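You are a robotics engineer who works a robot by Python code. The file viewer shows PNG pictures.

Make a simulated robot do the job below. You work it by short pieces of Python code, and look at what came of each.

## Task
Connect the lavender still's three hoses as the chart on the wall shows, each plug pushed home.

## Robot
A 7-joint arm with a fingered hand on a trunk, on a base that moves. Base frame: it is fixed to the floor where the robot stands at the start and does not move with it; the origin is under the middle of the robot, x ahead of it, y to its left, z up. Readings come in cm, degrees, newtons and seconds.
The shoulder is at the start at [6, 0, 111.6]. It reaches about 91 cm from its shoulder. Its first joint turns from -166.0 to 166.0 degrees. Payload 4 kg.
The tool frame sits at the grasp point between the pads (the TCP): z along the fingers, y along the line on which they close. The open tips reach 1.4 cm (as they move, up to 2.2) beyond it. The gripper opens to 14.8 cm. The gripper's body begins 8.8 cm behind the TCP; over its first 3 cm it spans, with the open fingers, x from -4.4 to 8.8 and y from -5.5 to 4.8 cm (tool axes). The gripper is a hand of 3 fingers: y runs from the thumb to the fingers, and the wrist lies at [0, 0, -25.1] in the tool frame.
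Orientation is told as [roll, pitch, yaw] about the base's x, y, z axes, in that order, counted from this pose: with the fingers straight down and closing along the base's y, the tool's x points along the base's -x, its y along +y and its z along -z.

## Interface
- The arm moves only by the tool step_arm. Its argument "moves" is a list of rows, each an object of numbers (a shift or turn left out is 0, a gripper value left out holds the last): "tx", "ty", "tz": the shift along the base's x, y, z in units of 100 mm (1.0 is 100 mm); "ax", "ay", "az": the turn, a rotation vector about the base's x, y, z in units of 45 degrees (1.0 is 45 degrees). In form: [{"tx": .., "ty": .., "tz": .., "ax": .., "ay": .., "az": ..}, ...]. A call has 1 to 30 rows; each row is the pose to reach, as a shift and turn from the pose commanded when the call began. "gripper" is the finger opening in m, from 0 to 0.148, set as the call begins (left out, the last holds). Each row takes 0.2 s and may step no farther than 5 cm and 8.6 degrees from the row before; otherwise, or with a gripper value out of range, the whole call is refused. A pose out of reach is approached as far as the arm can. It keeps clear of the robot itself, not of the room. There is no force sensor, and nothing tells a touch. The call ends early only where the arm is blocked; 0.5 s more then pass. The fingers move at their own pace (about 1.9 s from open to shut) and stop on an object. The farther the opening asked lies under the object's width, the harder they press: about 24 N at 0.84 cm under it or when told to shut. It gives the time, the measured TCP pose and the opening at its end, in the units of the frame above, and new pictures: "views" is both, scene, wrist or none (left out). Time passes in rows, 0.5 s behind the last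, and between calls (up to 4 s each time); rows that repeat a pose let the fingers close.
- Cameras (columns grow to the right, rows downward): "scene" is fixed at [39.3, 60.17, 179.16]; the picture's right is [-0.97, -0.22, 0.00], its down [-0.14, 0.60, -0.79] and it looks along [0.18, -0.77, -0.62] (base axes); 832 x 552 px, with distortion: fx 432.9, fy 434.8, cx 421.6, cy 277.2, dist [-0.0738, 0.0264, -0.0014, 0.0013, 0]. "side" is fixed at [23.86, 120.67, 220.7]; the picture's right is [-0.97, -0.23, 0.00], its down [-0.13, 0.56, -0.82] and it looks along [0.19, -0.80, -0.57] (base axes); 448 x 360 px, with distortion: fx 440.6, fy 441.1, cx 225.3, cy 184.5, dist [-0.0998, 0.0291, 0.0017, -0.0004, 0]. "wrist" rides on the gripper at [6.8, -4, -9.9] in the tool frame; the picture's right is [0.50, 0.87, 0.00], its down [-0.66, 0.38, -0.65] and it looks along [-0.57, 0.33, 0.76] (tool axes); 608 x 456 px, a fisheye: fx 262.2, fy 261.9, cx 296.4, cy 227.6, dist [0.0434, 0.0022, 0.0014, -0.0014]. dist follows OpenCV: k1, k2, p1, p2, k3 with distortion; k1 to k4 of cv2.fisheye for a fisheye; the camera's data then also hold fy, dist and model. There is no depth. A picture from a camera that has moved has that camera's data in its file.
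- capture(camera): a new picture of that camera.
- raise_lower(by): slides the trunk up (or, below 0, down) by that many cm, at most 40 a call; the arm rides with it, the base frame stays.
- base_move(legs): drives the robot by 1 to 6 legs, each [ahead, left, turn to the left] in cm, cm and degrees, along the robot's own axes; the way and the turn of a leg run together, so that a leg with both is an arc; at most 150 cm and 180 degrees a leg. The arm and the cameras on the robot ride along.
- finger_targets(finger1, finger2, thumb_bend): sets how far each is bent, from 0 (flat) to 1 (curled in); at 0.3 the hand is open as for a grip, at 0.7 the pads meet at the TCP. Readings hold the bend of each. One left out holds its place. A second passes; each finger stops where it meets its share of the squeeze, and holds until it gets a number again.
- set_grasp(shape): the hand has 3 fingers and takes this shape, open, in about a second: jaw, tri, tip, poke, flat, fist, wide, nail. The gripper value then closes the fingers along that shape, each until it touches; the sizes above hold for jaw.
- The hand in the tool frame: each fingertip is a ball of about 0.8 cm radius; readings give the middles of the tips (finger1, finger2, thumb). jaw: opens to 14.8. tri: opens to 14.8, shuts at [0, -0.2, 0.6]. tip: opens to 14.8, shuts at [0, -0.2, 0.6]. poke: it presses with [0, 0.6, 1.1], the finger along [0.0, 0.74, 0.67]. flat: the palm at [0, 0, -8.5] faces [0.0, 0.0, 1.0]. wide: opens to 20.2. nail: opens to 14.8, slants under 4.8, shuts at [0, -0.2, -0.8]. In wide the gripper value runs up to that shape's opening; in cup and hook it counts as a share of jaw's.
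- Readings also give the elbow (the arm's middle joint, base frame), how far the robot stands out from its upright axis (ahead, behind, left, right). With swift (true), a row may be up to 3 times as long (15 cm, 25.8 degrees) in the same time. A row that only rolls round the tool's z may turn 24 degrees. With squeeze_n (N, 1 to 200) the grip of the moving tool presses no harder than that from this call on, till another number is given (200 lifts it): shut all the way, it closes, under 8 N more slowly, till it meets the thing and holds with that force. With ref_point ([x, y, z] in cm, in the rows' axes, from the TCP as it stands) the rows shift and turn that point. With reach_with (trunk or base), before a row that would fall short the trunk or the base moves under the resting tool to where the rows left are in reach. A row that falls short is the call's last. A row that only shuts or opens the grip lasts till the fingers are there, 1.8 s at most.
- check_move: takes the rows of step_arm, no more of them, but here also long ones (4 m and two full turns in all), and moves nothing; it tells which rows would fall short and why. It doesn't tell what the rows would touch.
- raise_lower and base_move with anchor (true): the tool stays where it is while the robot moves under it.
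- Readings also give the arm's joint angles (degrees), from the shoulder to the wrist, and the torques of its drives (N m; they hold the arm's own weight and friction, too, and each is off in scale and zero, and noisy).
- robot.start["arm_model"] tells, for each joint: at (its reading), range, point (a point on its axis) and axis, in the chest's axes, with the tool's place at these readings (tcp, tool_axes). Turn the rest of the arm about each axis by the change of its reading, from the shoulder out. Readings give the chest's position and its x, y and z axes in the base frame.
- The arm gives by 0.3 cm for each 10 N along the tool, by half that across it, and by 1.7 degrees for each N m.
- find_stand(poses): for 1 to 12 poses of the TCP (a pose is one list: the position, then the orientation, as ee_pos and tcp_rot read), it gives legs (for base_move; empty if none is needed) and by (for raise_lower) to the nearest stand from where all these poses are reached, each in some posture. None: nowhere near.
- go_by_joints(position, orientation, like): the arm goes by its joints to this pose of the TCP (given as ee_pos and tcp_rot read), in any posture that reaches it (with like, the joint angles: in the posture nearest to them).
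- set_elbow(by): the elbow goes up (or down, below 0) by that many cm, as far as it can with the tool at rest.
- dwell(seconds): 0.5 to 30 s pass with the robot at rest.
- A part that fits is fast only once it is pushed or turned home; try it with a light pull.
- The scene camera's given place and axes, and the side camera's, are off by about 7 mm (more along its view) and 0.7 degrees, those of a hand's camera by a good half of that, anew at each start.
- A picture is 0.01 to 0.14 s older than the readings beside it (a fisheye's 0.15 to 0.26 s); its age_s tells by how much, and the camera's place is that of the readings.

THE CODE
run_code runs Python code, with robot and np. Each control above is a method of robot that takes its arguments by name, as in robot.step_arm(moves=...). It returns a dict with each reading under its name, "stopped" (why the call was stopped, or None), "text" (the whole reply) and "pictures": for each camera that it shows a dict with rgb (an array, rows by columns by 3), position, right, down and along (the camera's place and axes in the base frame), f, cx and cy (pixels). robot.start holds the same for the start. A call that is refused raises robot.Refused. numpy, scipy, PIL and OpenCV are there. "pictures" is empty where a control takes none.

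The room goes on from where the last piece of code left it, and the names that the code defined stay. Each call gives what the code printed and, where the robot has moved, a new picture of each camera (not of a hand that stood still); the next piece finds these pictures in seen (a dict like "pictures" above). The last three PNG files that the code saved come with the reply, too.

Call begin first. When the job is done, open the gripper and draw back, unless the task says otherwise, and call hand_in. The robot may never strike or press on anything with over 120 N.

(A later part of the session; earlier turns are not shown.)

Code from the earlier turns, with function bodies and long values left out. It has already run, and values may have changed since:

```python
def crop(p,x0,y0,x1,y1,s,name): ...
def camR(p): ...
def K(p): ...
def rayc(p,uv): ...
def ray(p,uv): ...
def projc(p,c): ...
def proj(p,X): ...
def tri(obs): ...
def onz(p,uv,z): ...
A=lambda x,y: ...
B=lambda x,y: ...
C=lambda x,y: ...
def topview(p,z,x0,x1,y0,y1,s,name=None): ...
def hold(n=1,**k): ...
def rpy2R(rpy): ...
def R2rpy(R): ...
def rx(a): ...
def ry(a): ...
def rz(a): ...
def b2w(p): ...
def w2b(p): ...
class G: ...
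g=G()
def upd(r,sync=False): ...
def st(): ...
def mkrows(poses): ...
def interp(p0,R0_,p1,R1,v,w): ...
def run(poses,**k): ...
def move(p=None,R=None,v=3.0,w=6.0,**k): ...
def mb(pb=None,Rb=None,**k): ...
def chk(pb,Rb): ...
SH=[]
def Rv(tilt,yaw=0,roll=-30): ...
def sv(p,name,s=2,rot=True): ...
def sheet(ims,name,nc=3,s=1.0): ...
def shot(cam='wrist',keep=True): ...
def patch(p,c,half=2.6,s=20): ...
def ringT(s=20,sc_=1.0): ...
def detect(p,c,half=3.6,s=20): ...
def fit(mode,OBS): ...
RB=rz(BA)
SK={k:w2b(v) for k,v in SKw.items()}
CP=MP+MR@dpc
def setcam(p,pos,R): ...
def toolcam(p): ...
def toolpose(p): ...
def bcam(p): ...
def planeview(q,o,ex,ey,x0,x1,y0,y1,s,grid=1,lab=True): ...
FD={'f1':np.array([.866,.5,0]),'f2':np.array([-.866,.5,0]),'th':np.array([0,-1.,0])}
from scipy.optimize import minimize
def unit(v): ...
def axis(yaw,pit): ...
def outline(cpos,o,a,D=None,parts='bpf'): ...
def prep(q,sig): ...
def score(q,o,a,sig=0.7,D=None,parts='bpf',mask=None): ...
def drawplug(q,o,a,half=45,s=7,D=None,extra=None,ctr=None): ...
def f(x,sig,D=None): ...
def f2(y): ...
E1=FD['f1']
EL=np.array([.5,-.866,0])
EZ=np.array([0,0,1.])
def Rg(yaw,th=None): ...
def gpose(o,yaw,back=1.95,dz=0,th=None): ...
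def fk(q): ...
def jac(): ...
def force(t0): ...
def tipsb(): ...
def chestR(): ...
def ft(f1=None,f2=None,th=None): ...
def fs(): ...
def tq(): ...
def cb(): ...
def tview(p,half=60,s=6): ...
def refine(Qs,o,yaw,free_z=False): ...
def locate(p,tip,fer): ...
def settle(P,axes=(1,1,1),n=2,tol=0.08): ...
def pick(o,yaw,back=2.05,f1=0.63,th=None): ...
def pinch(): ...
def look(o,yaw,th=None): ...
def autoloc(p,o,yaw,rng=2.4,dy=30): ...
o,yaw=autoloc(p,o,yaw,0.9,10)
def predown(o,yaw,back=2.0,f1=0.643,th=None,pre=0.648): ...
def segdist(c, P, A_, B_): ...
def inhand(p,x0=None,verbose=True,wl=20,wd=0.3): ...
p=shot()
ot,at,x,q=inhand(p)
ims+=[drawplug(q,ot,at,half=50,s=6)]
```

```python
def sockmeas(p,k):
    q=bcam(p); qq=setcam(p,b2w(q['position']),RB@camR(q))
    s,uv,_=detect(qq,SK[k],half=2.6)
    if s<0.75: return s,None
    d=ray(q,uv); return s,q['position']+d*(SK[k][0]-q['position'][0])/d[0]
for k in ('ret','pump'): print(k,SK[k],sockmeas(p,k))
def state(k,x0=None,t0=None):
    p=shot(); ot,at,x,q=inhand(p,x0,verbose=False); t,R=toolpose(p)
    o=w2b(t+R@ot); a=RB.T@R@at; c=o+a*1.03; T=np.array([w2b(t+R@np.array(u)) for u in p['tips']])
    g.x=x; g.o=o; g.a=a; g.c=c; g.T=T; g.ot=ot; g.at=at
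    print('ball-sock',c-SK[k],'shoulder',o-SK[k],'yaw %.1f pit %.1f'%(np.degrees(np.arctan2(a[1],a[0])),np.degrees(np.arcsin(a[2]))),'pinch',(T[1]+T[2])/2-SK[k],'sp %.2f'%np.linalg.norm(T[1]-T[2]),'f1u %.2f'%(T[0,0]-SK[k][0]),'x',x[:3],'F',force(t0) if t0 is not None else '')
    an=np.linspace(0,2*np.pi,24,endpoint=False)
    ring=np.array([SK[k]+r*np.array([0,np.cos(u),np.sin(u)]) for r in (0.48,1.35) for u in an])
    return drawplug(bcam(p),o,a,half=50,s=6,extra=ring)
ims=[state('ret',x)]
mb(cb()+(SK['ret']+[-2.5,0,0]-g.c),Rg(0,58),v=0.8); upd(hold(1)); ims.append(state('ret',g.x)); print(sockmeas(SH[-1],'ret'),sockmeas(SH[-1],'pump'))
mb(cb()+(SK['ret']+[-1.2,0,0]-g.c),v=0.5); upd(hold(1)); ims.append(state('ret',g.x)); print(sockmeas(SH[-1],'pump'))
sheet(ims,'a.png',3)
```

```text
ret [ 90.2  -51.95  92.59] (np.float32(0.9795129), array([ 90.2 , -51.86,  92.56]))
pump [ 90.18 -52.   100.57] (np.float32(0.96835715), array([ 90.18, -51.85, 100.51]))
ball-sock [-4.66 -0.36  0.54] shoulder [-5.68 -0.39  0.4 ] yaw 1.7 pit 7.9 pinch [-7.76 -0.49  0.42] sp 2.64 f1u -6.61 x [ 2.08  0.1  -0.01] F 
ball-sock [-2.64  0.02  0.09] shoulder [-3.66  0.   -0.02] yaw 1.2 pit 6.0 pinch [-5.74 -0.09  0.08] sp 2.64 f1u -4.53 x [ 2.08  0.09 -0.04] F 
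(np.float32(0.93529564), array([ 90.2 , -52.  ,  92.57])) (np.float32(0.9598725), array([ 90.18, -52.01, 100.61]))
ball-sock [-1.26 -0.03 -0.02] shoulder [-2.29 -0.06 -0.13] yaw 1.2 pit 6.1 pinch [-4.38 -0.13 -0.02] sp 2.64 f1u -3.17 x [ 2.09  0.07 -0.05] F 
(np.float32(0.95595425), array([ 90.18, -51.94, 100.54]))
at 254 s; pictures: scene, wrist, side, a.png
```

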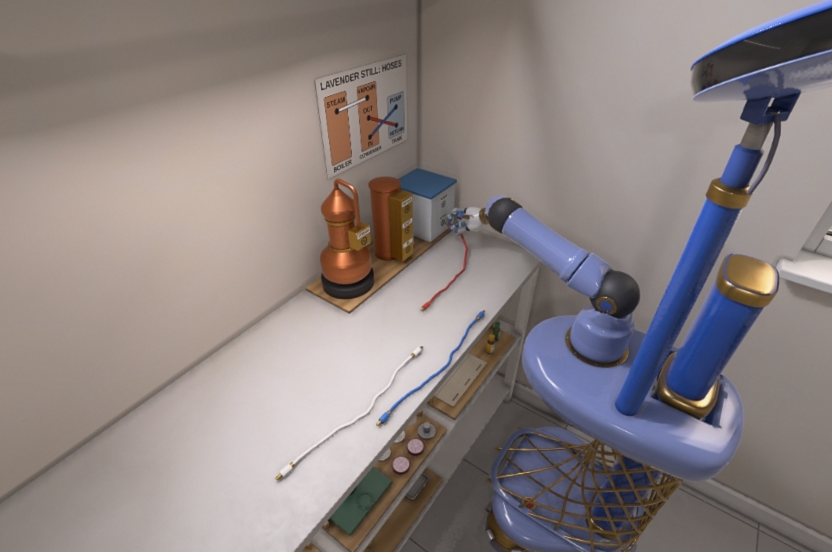

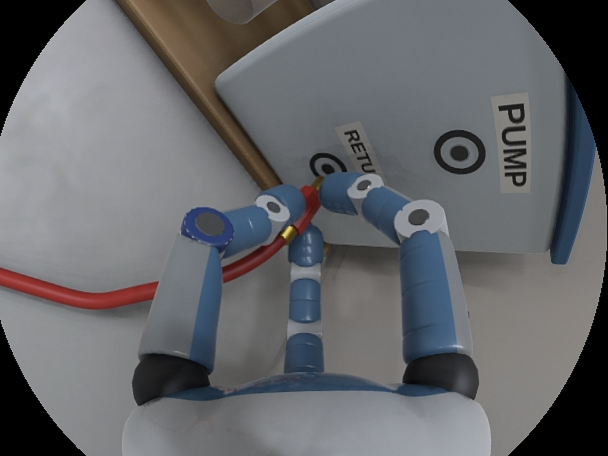

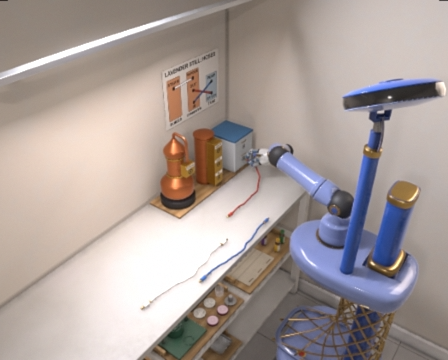

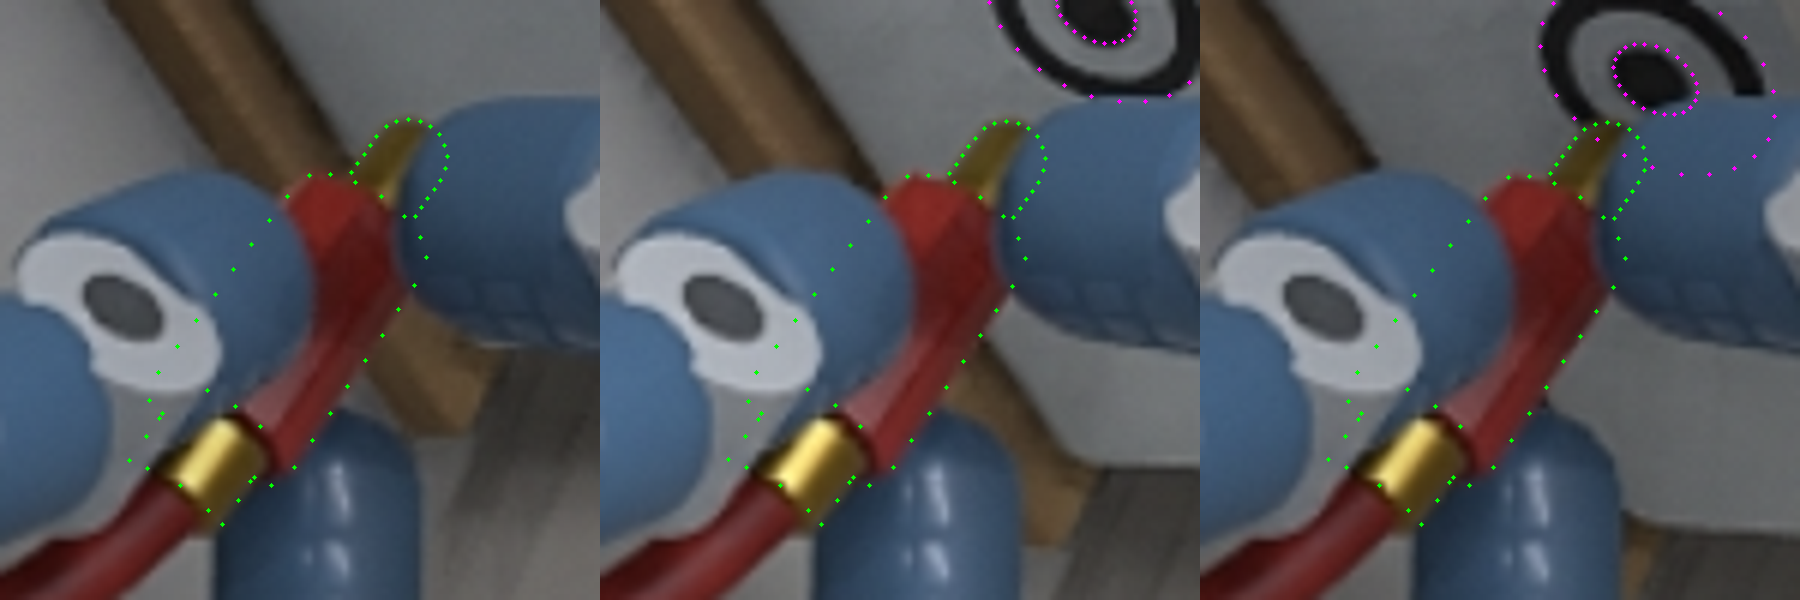

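```python
mb(cb()+[0.3,0.02,0.03]); t0=tq(); ims=[]
for i in range(6):
    mb(cb()+[0.25,0,0.05 if i>=4 else 0]); ims.append(state('ret',g.x,t0))
    if force(t0)[0]>4: break
sheet(ims,'a.png',3)
```

```text
ball-sock [-0.46 -0.17 -0.01] shoulder [-1.48 -0.2  -0.13] yaw 1.6 pit 6.9 pinch [-3.58 -0.29 -0.06] sp 2.64 f1u -2.37 x [ 2.1   0.09 -0.01] F [ 1.37 -1.09 -1.19]
ball-sock [-0.28 -0.06  0.05] shoulder [-1.3  -0.09 -0.07] yaw 1.5 pit 6.8 pinch [-3.4  -0.18  0.01] sp 2.64 f1u -2.19 x [ 2.1   0.09 -0.01] F [ 1.7  -1.26 -1.17]
ball-sock [-0.06  0.12  0.11] shoulder [-1.07  0.04 -0.04] yaw 4.5 pit 8.5 pinch [-3.2  -0.16 -0.02] sp 2.64 f1u -1.99 x [2.12 0.2  0.04] F [ 2.78 -1.44 -1.61]
ball-sock [ 0.11  0.05 -0.03] shoulder [-0.92 -0.01 -0.14] yaw 3.4 pit 6.4 pinch [-2.98 -0.2  -0.07] sp 2.45 f1u -1.79 x [ 2.06  0.18 -0.01] F [ 3.07 -1.49 -0.62]
ball-sock [ 0.2  -0.11  0.  ] shoulder [-0.82 -0.14 -0.1 ] yaw 1.5 pit 5.5 pinch [-2.88 -0.3   0.13] sp 2.50 f1u -1.61 x [ 2.06  0.16 -0.16] F [ 3.79 -1.    0.25]
ball-sock [ 0.19 -0.27 -0.22] shoulder [-0.83 -0.29 -0.29] yaw 1.4 pit 3.8 pinch [-2.79 -0.47  0.05] sp 2.50 f1u -1.50 x [ 1.96  0.19 -0.26] F [ 6.63 -1.21 -1.37]
at 258 s; pictures: scene, wrist, side, a.png
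```

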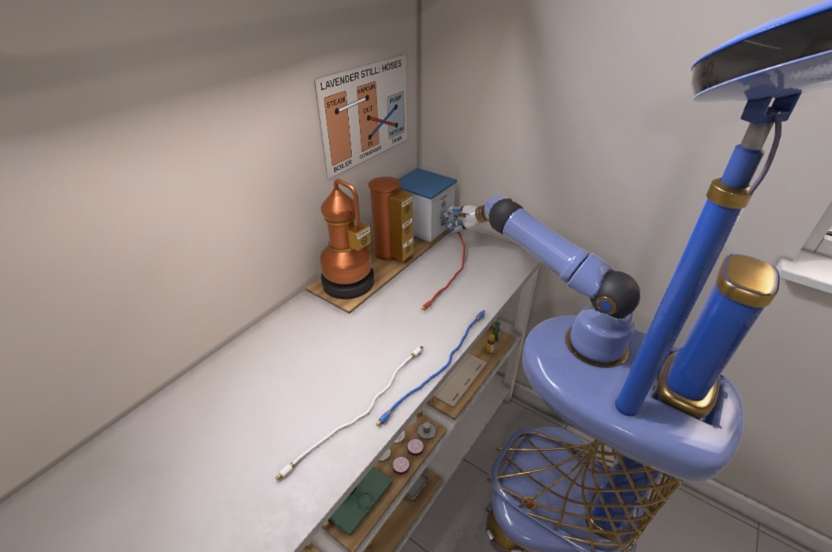

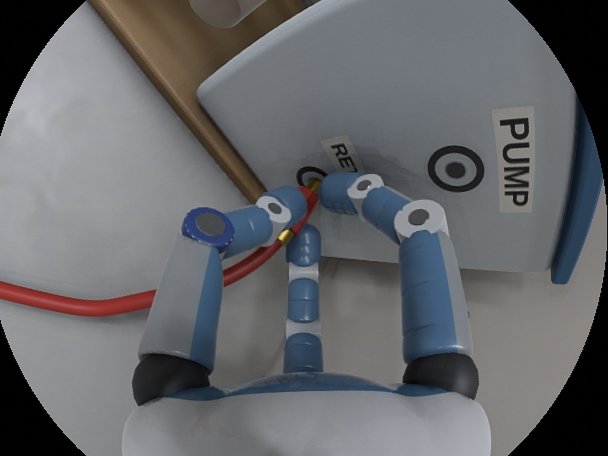

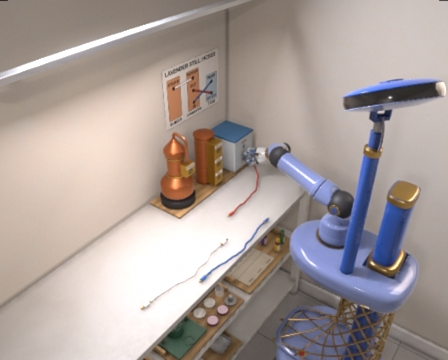

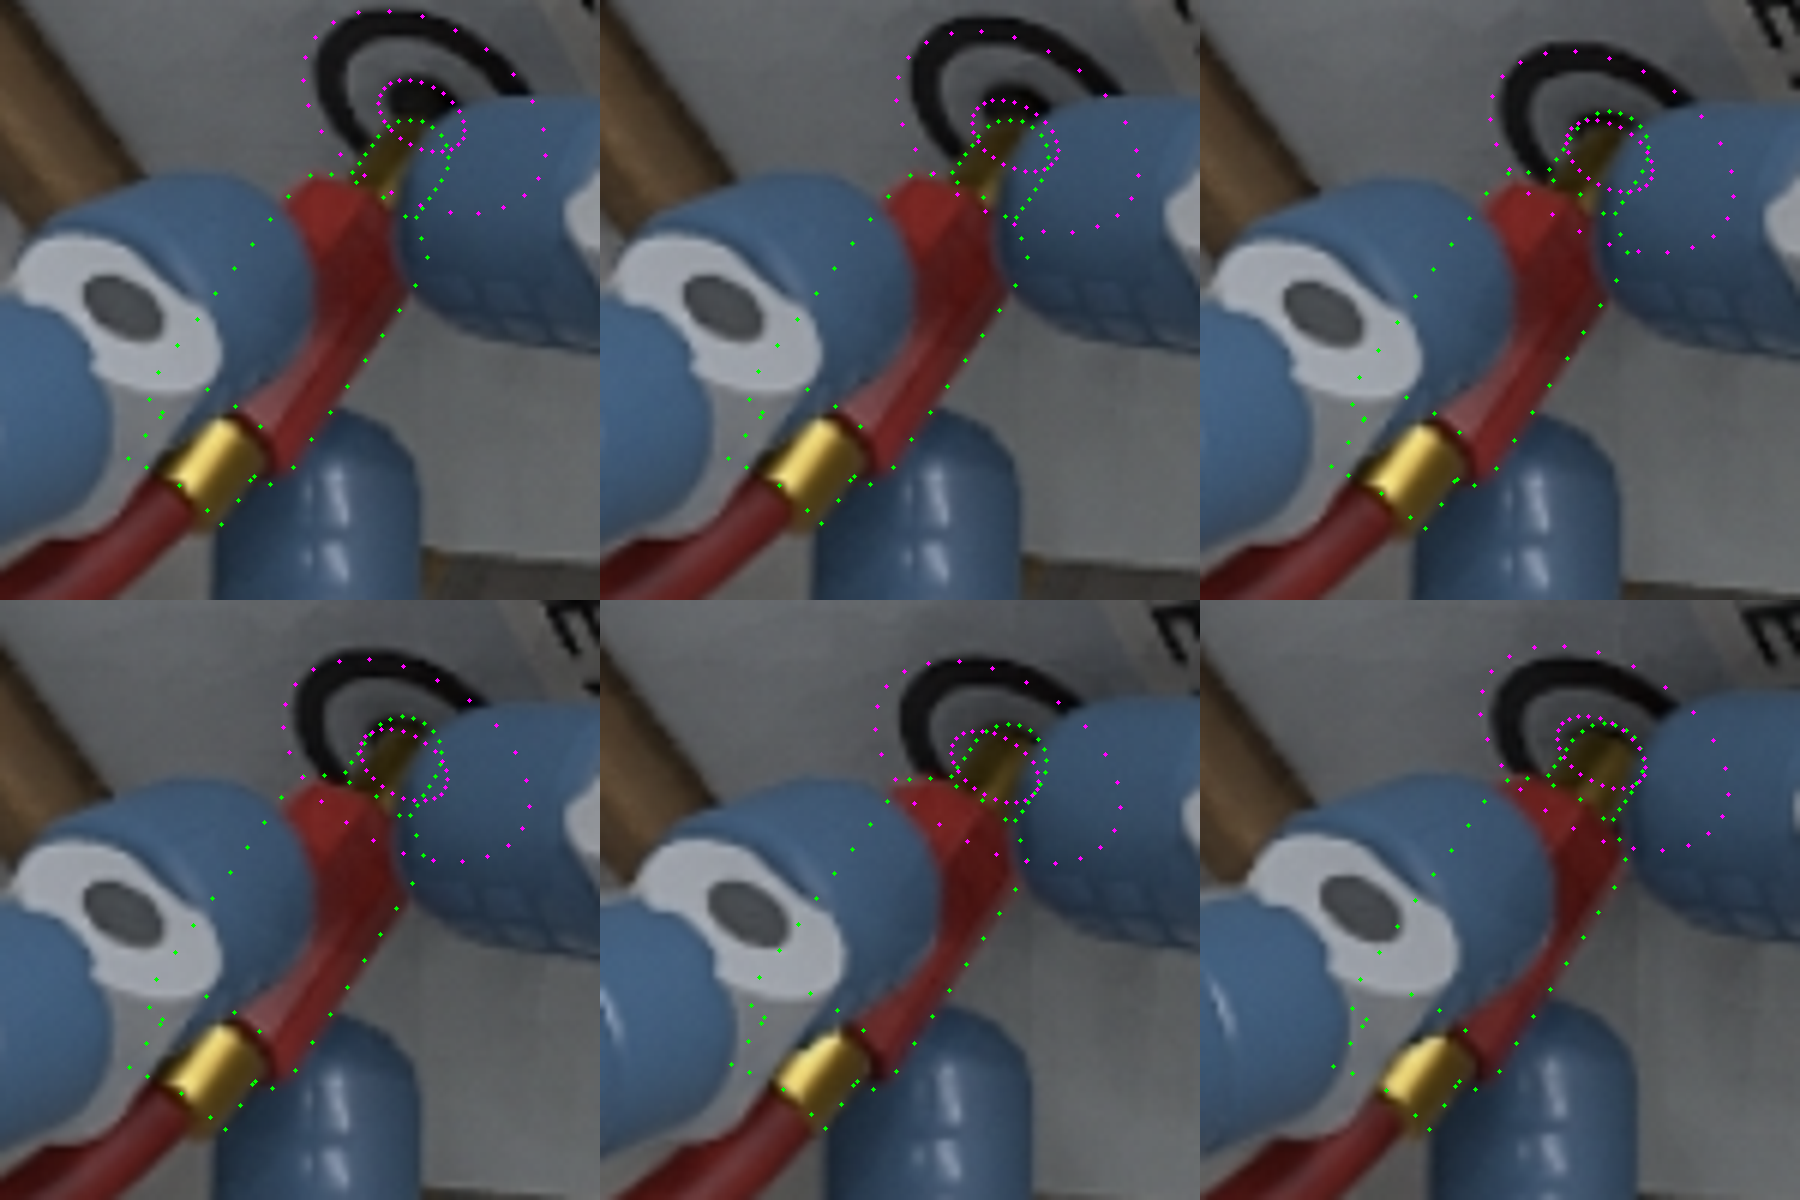

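```python
ims=[]; fs()
for d in ([0,0.15,0],[0,0.15,0],[0,0.12,0]):
    mb(cb()+d); ims.append(state('ret',g.x,t0)); fs()
sheet(ims,'a.png',3)
```

```text
bend [0.64, 0.62, 0.71] e1 [ 1.93 -0.89 -0.22] el [-0.05 -1.9   0.5 ] z [0.63 0.81 0.54] tipz [94.77 92.28 93.  ]
ball-sock [ 0.25 -0.19 -0.29] shoulder [-0.78 -0.19 -0.34] yaw 0.1 pit 2.8 pinch [-2.86 -0.39  0.12] sp 2.40 f1u -1.47 x [ 2.1   0.2  -0.39] F [ 5.21  0.2  -0.34]
bend [0.64, 0.62, 0.71] e1 [ 1.93 -0.89 -0.27] el [-0.05 -1.9   0.36] z [0.63 0.81 0.31] tipz [94.77 92.28 93.08]
ball-sock [ 0.33 -0.03 -0.29] shoulder [-0.7   0.02 -0.31] yaw -3.0 pit 1.0 pinch [-2.77 -0.07  0.17] sp 2.41 f1u -1.35 x [ 2.08  0.09 -0.4 ] F [ 6.96 -1.29 -1.78]
bend [0.64, 0.62, 0.72] e1 [ 1.93 -0.98 -0.27] el [-0.05 -1.88  0.36] z [0.63 0.82 0.31] tipz [94.83 92.26 93.14]
ball-sock [ 0.32 -0.15 -0.39] shoulder [-0.71 -0.06 -0.39] yaw -5.1 pit -0.1 pinch [-2.77 -0.08  0.16] sp 2.41 f1u -1.35 x [ 2.08  0.02 -0.47] F [ 5.53 -0.25 -0.97]
bend [0.64, 0.62, 0.72] e1 [ 1.93 -0.98 -0.27] el [-0.05 -1.88  0.36] z [0.63 0.82 0.31] tipz [94.83 92.25 93.13]
at 260 s; pictures: scene, wrist, side, a.png
```

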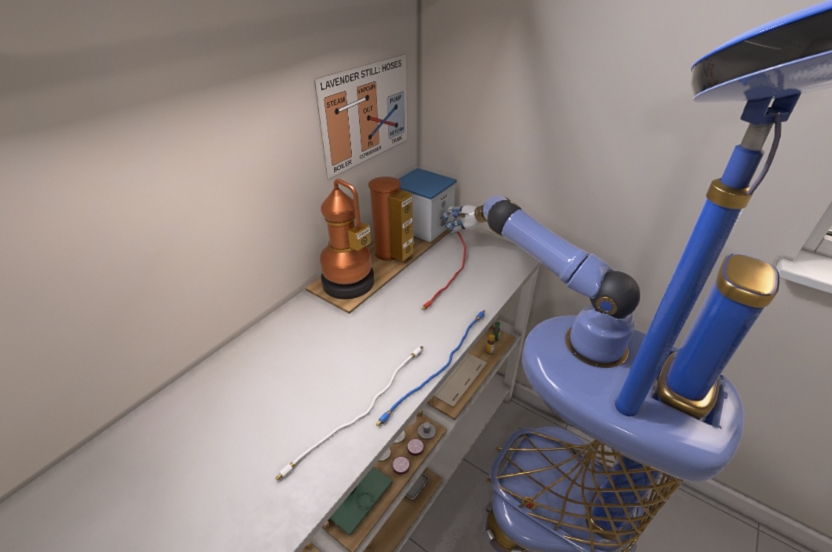

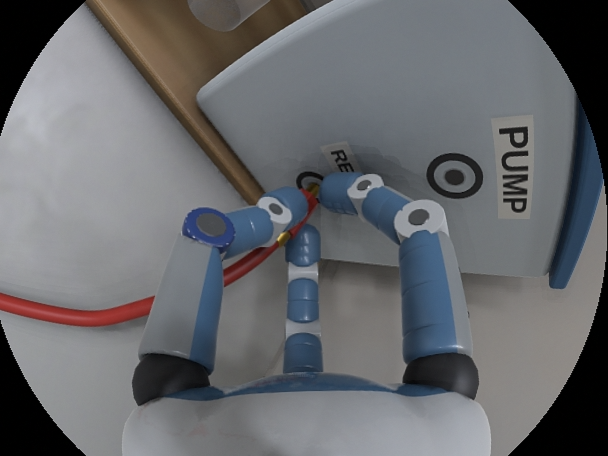

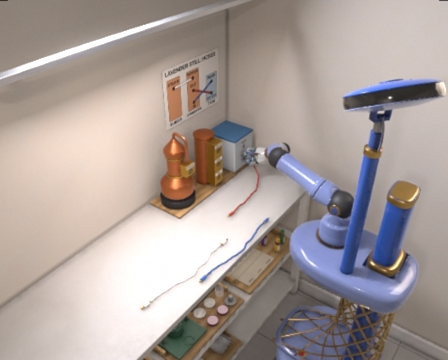

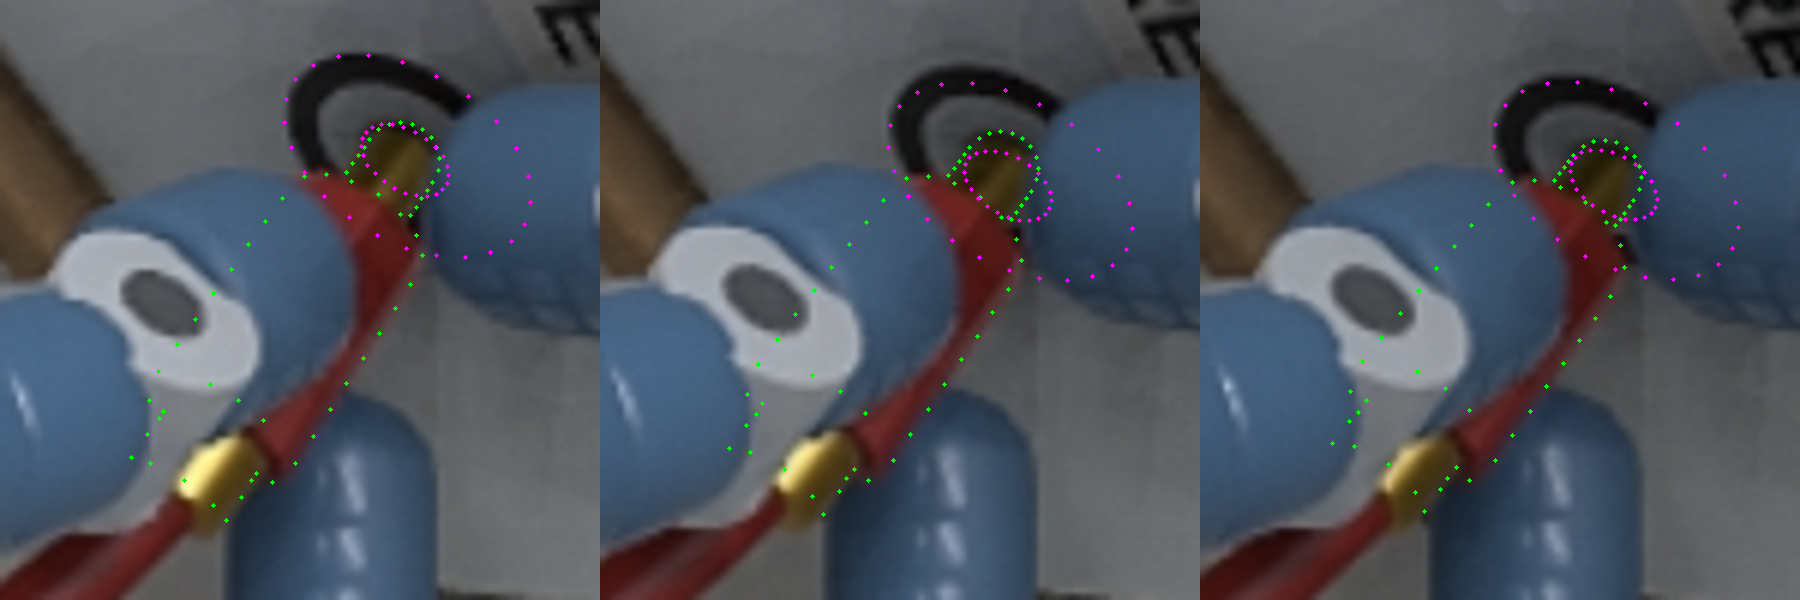

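```python
def faceview(ps,k,gam=0.6,half=2.0,s=150):
    ims=[]
    for p in ps:
        q=bcam(p); im=planeview(q,SK[k],[0,-1,0],[0,0,-1],-half,half,-half,half,s,grid=0).astype(float); ims.append(im)
    im=np.mean(ims,0); im=(np.clip(im/np.percentile(im,99),0,1)**gam*255).astype(np.uint8)
    return im
ps=[shot() for i in range(4)]
P0=dict(ps[0]); P0['rgb']=np.mean([p['rgb'] for p in ps],0).astype(np.uint8)
sheet([faceview([SH[-14]],'ret'),faceview([SH[-10]],'ret'),faceview([P0],'ret')],'a.png',3)
```

```text
at 260 s; pictures: a.png
```

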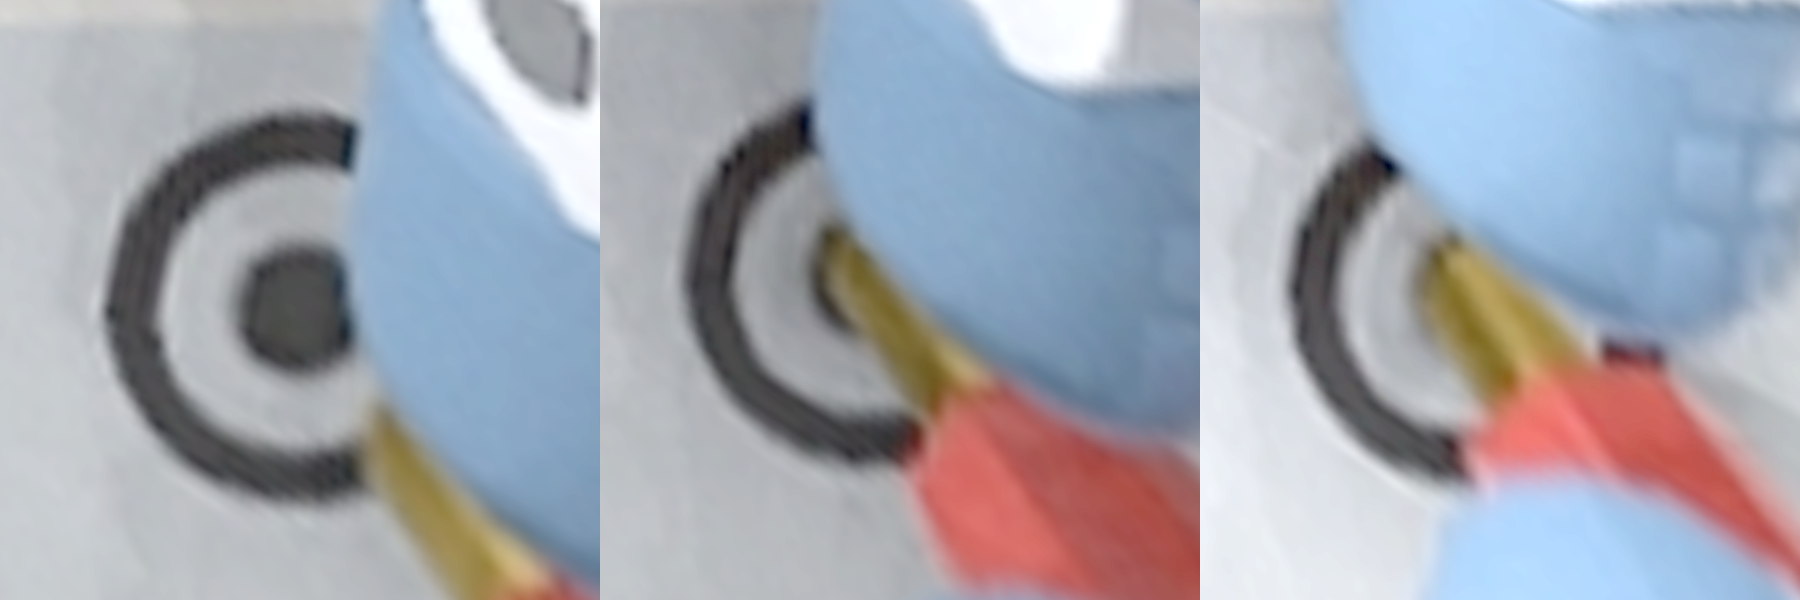

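```python
ims=[]
for d in ([-0.2,0,0],[-0.2,0,0],[-0.2,0,0],[-0.2,0,0],[-0.25,0,0],[-0.5,0,0]):
    mb(cb()+d); upd(hold(1)); ims.append(state('ret',g.x,t0)); fs()
sheet(ims,'a.png',3)
```

```text
ball-sock [ 0.18 -0.17 -0.37] shoulder [-0.84 -0.05 -0.38] yaw -6.7 pit 0.6 pinch [-2.84 -0.01  0.2 ] sp 2.46 f1u -1.51 x [ 2.02 -0.03 -0.51] F [ 1.99  1.03 -0.56]
bend [0.64, 0.62, 0.72] e1 [ 1.93 -0.82 -0.27] el [-0.05 -1.95  0.36] z [0.63 0.92 0.31] tipz [94.86 92.36 93.16]
ball-sock [ 0.24 -0.22 -0.29] shoulder [-0.78 -0.08 -0.31] yaw -7.5 pit 1.1 pinch [-2.81 -0.01  0.26] sp 2.46 f1u -1.48 x [ 2.05 -0.07 -0.49] F [ 1.12  0.67 -0.99]
bend [0.64, 0.62, 0.72] e1 [ 1.93 -0.82 -0.27] el [-0.05 -1.95  0.36] z [0.63 0.92 0.31] tipz [94.89 92.39 93.19]
ball-sock [-0.12  0.1  -0.19] shoulder [-1.13  0.15 -0.34] yaw -3.2 pit 8.3 pinch [-3.15  0.06 -0.01] sp 2.46 f1u -1.82 x [ 2.02  0.1  -0.27] F [ 2.1  -1.38 -0.92]
bend [0.64, 0.62, 0.72] e1 [ 1.93 -0.82 -0.27] el [-0.05 -1.95  0.36] z [0.63 0.92 0.31] tipz [94.63 92.13 92.93]
ball-sock [-0.22  0.24 -0.01] shoulder [-1.24  0.27 -0.15] yaw -2.1 pit 7.9 pinch [-3.26  0.15  0.19] sp 2.46 f1u -1.94 x [ 2.03  0.13 -0.28] F [ 1.36 -0.87 -0.85]
bend [0.64, 0.62, 0.72] e1 [ 1.93 -0.82 -0.27] el [-0.05 -1.95  0.36] z [0.63 0.92 0.31] tipz [94.83 92.33 93.13]
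ball-sock [-0.53  0.24 -0.06] shoulder [-1.55  0.26 -0.22] yaw -1.4 pit 8.5 pinch [-3.55  0.12  0.1 ] sp 2.46 f1u -2.22 x [ 2.01  0.15 -0.25] F [ 1.74 -1.14 -0.94]
bend [0.64, 0.62, 0.72] e1 [ 1.93 -0.82 -0.27] el [-0.05 -1.95  0.36] z [0.63 0.92 0.31] tipz [94.86 92.36 93.16]
ball-sock [-1.01  0.1  -0.1 ] shoulder [-2.03  0.14 -0.23] yaw -2.3 pit 7.3 pinch [-4.05  0.03  0.13] sp 2.46 f1u -2.72 x [ 2.03  0.12 -0.3 ] F [ 1.78 -1.17 -1.18]
bend [0.64, 0.62, 0.72] e1 [ 1.93 -0.82 -0.27] el [-0.05 -1.95  0.36] z [0.63 0.92 0.31] tipz [94.82 92.33 93.13]
at 265 s; pictures: scene, wrist, side, a.png
```

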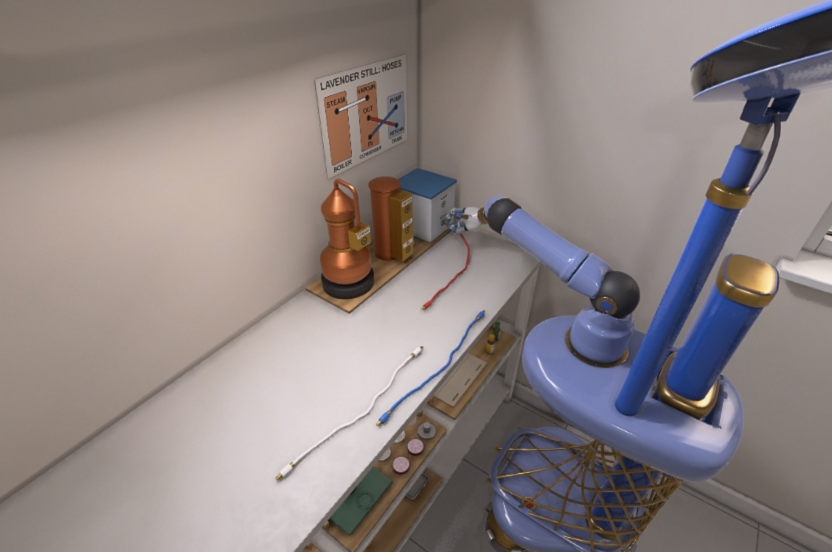

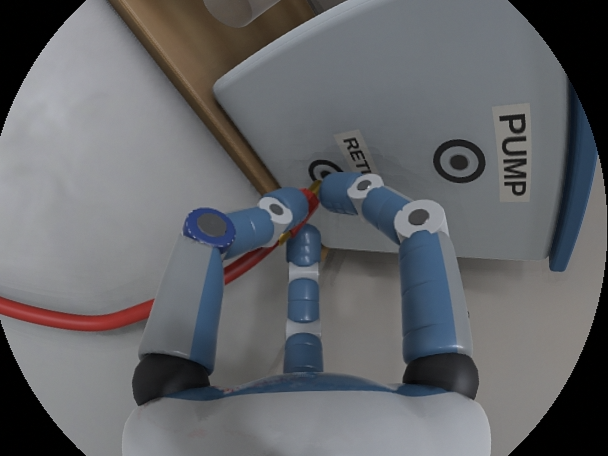

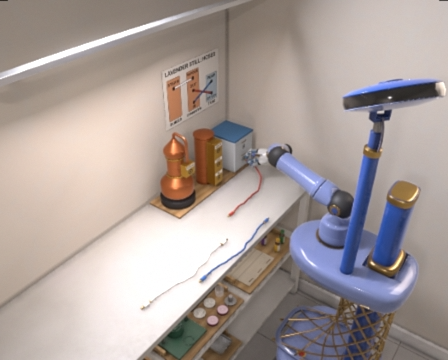

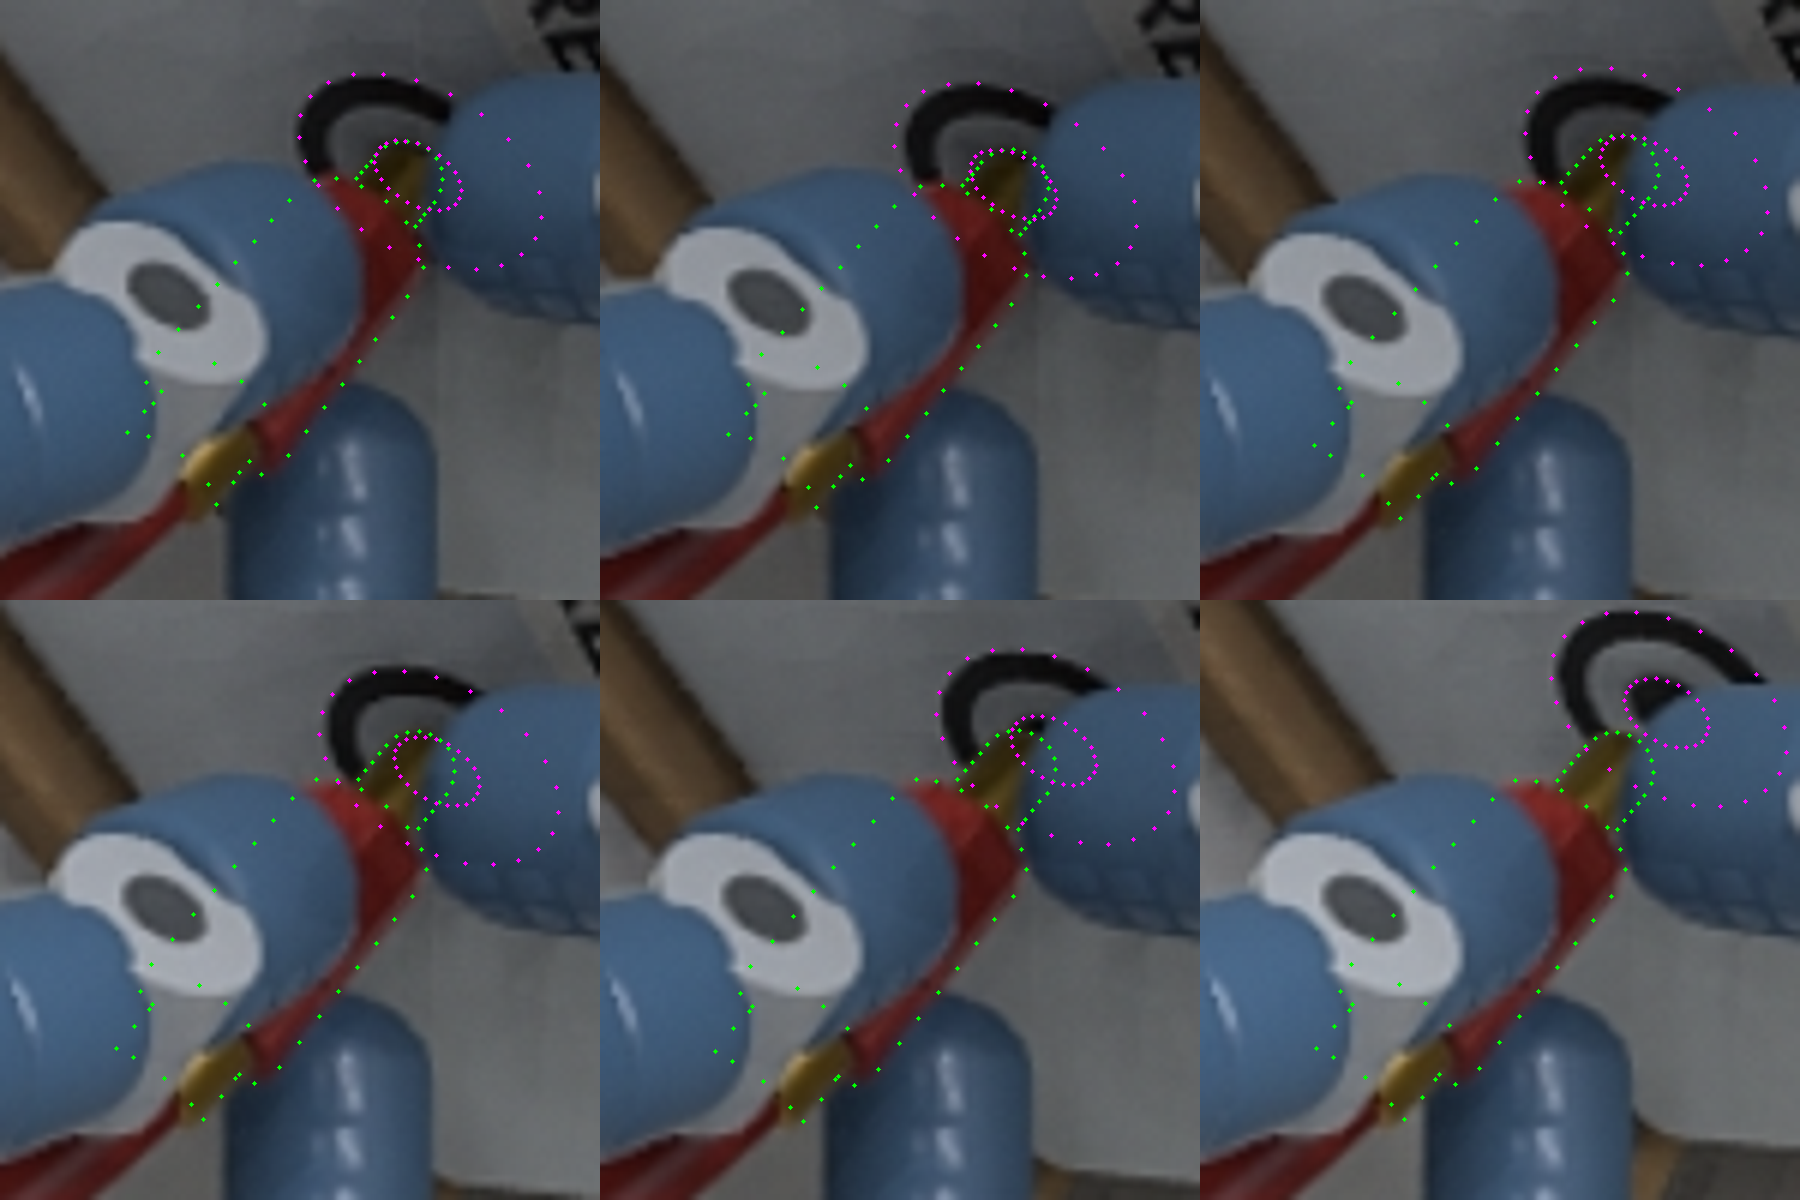

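```python
def ballnow():
    p=shot(keep=False); t,R=toolpose(p); return w2b(t+R@(g.ot+g.at*1.03)),p
def probe(k,n=12,step=0.1,fmax=2.0):
    mb(cb()+[step,0,0]); t0=tq()
    for i in range(n):
        mb(cb()+[step,0,0]); upd(hold(1)); F=force(t0); c,p=ballnow(); print('  cmd',cb(),'ball',c-SK[k],'F',F)
        if F[0]>fmax: break
    return p
c0=cb()
mb(cb()+[0,0.0,-0.9],v=0.4); p1=probe('ret')
mb(c0+[0,0,-0.9],v=0.4); mb(c0+[0,-0.15,0.08],v=0.4); p2=probe('ret',n=14)
sheet([tview(p1,50),tview(p2,50)],'a.png',2)
```

```text
cmd [ 86.05 -51.23  92.6 ] ball [-0.76  0.11 -1.04] F [-1.51  0.71  0.91]
  cmd [ 86.15 -51.23  92.6 ] ball [-0.76  0.11 -1.04] F [-0.75  0.29  0.6 ]
  cmd [ 86.25 -51.23  92.6 ] ball [-0.7   0.22 -1.06] F [-0.65  0.15  0.56]
  cmd [ 86.35 -51.23  92.6 ] ball [-0.54  0.07 -1.1 ] F [-1.57  0.77  1.07]
  cmd [ 86.45 -51.23  92.6 ] ball [-0.37  0.15 -0.97] F [-0.98  0.15  0.87]
  cmd [ 86.55 -51.23  92.6 ] ball [-0.33  0.12 -1.03] F [-0.98  0.3   0.92]
  cmd [ 86.65 -51.23  92.6 ] ball [-0.29  0.16 -1.01] F [-1.1   0.46  1.03]
  cmd [ 86.75 -51.23  92.6 ] ball [-0.15  0.13 -0.94] F [-0.52  0.77  1.65]
  cmd [ 86.85 -51.23  92.6 ] ball [-0.09  0.09 -1.09] F [1.42 0.56 1.11]
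  cmd [ 86.95 -51.23  92.6 ] ball [-0.1   0.09 -1.09] F [2.5  0.38 0.97]
  cmd [ 86.05 -51.38  93.58] ball [-0.88  0.03 -0.11] F [-0.1   0.13  0.18]
  cmd [ 86.15 -51.38  93.58] ball [-0.79 -0.07 -0.02] F [0.2  0.01 0.02]
  cmd [ 86.25 -51.38  93.58] ball [-0.75 -0.11 -0.01] F [-0.36  0.33  0.47]
  cmd [ 86.35 -51.38  93.58] ball [-0.61 -0.05 -0.2 ] F [-0.16  0.15  0.18]
  cmd [ 86.45 -51.38  93.58] ball [-0.5  -0.02 -0.07] F [ 0.31 -0.07  0.14]
  cmd [ 86.55 -51.38  93.58] ball [-0.36 -0.03  0.06] F [-0.37  0.29  0.47]
  cmd [ 86.65 -51.38  93.58] ball [-0.35 -0.03  0.02] F [0.17 0.02 0.12]
  cmd [ 86.75 -51.38  93.58] ball [-0.32 -0.01 -0.19] F [-0.15 -0.04  0.29]
  cmd [ 86.85 -51.38  93.58] ball [-0.11 -0.01 -0.08] F [ 0.51 -0.04  0.13]
  cmd [ 86.95 -51.38  93.58] ball [ 0.05  0.02 -0.09] F [0.18 0.08 0.24]
  cmd [ 87.05 -51.38  93.58] ball [ 0.03 -0.06 -0.04] F [-0.01  0.14  0.44]
  cmd [ 87.15 -51.38  93.58] ball [ 0.04  0.04 -0.1 ] F [1.   0.05 0.49]
  cmd [ 87.25 -51.38  93.58] ball [ 0.15 -0.06  0.05] F [ 2.96 -0.94  0.22]
at 287 s; pictures: scene, wrist, side, a.png
```

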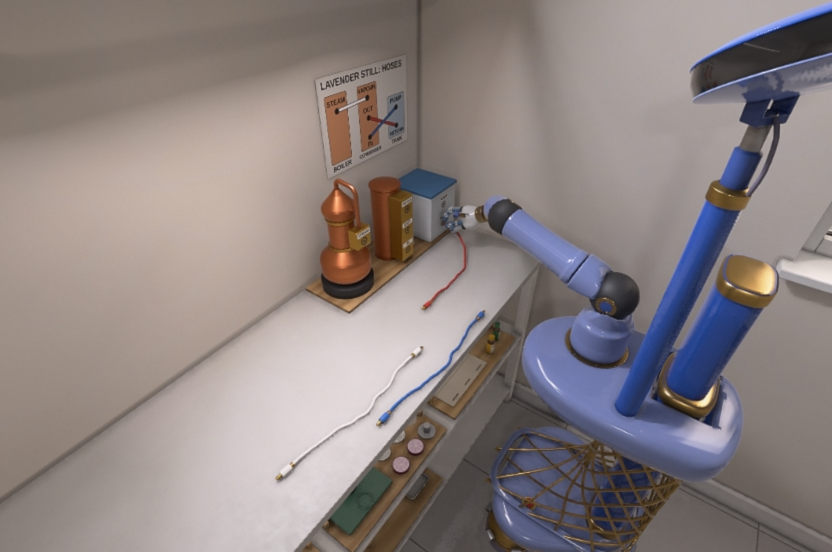

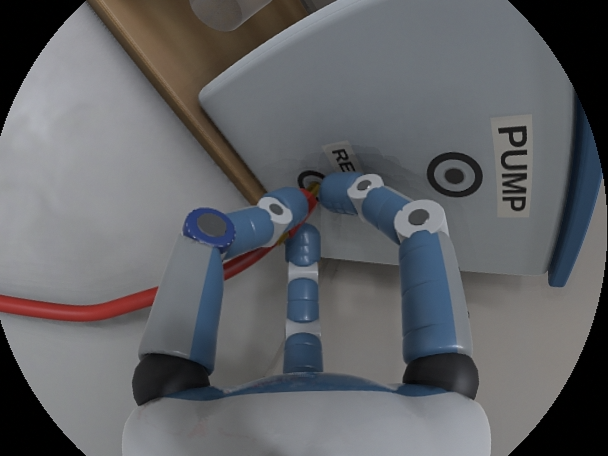

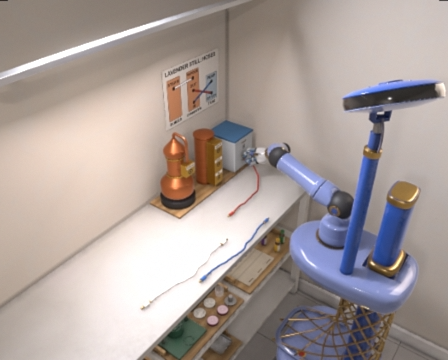

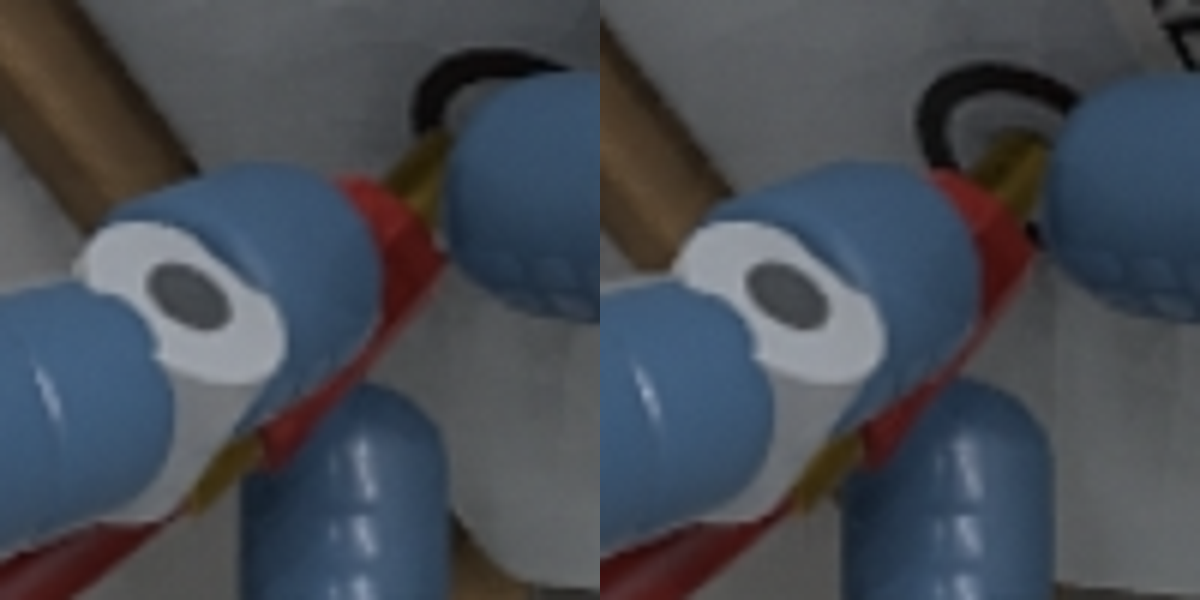

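```python
mb(cb()+[-0.55,0,0],v=0.3); mb(cb()+[0,-0.15,-0.17]); p1=probe('ret',n=12,fmax=2.5); fs()
sheet([tview(p1,50),faceview([p1],'ret')],'a.png',2)
```

```text
cmd [ 86.9  -51.53  93.41] ball [-0.19 -0.2  -0.12] F [-0.81  0.3   0.62]
  cmd [ 87.   -51.53  93.41] ball [-0.09 -0.22 -0.3 ] F [-0.49  0.16  0.46]
  cmd [ 87.1  -51.53  93.41] ball [ 0.13 -0.14 -0.2 ] F [-0.01 -0.33  0.62]
  cmd [ 87.2  -51.53  93.41] ball [ 0.13 -0.24 -0.13] F [ 1.39 -0.36  0.75]
  cmd [ 87.3  -51.53  93.41] ball [ 0.16 -0.26 -0.13] F [ 2.49 -0.68  0.37]
  cmd [ 87.4  -51.53  93.41] ball [ 0.23 -0.22 -0.15] F [ 3.66 -0.48  0.57]
bend [0.64, 0.63, 0.72] e1 [ 1.93 -0.83 -0.27] el [-0.05 -1.75  0.36] z [0.63 0.93 0.31] tipz [94.81 92.31 93.12]
at 293 s; pictures: scene, wrist, side, a.png
```

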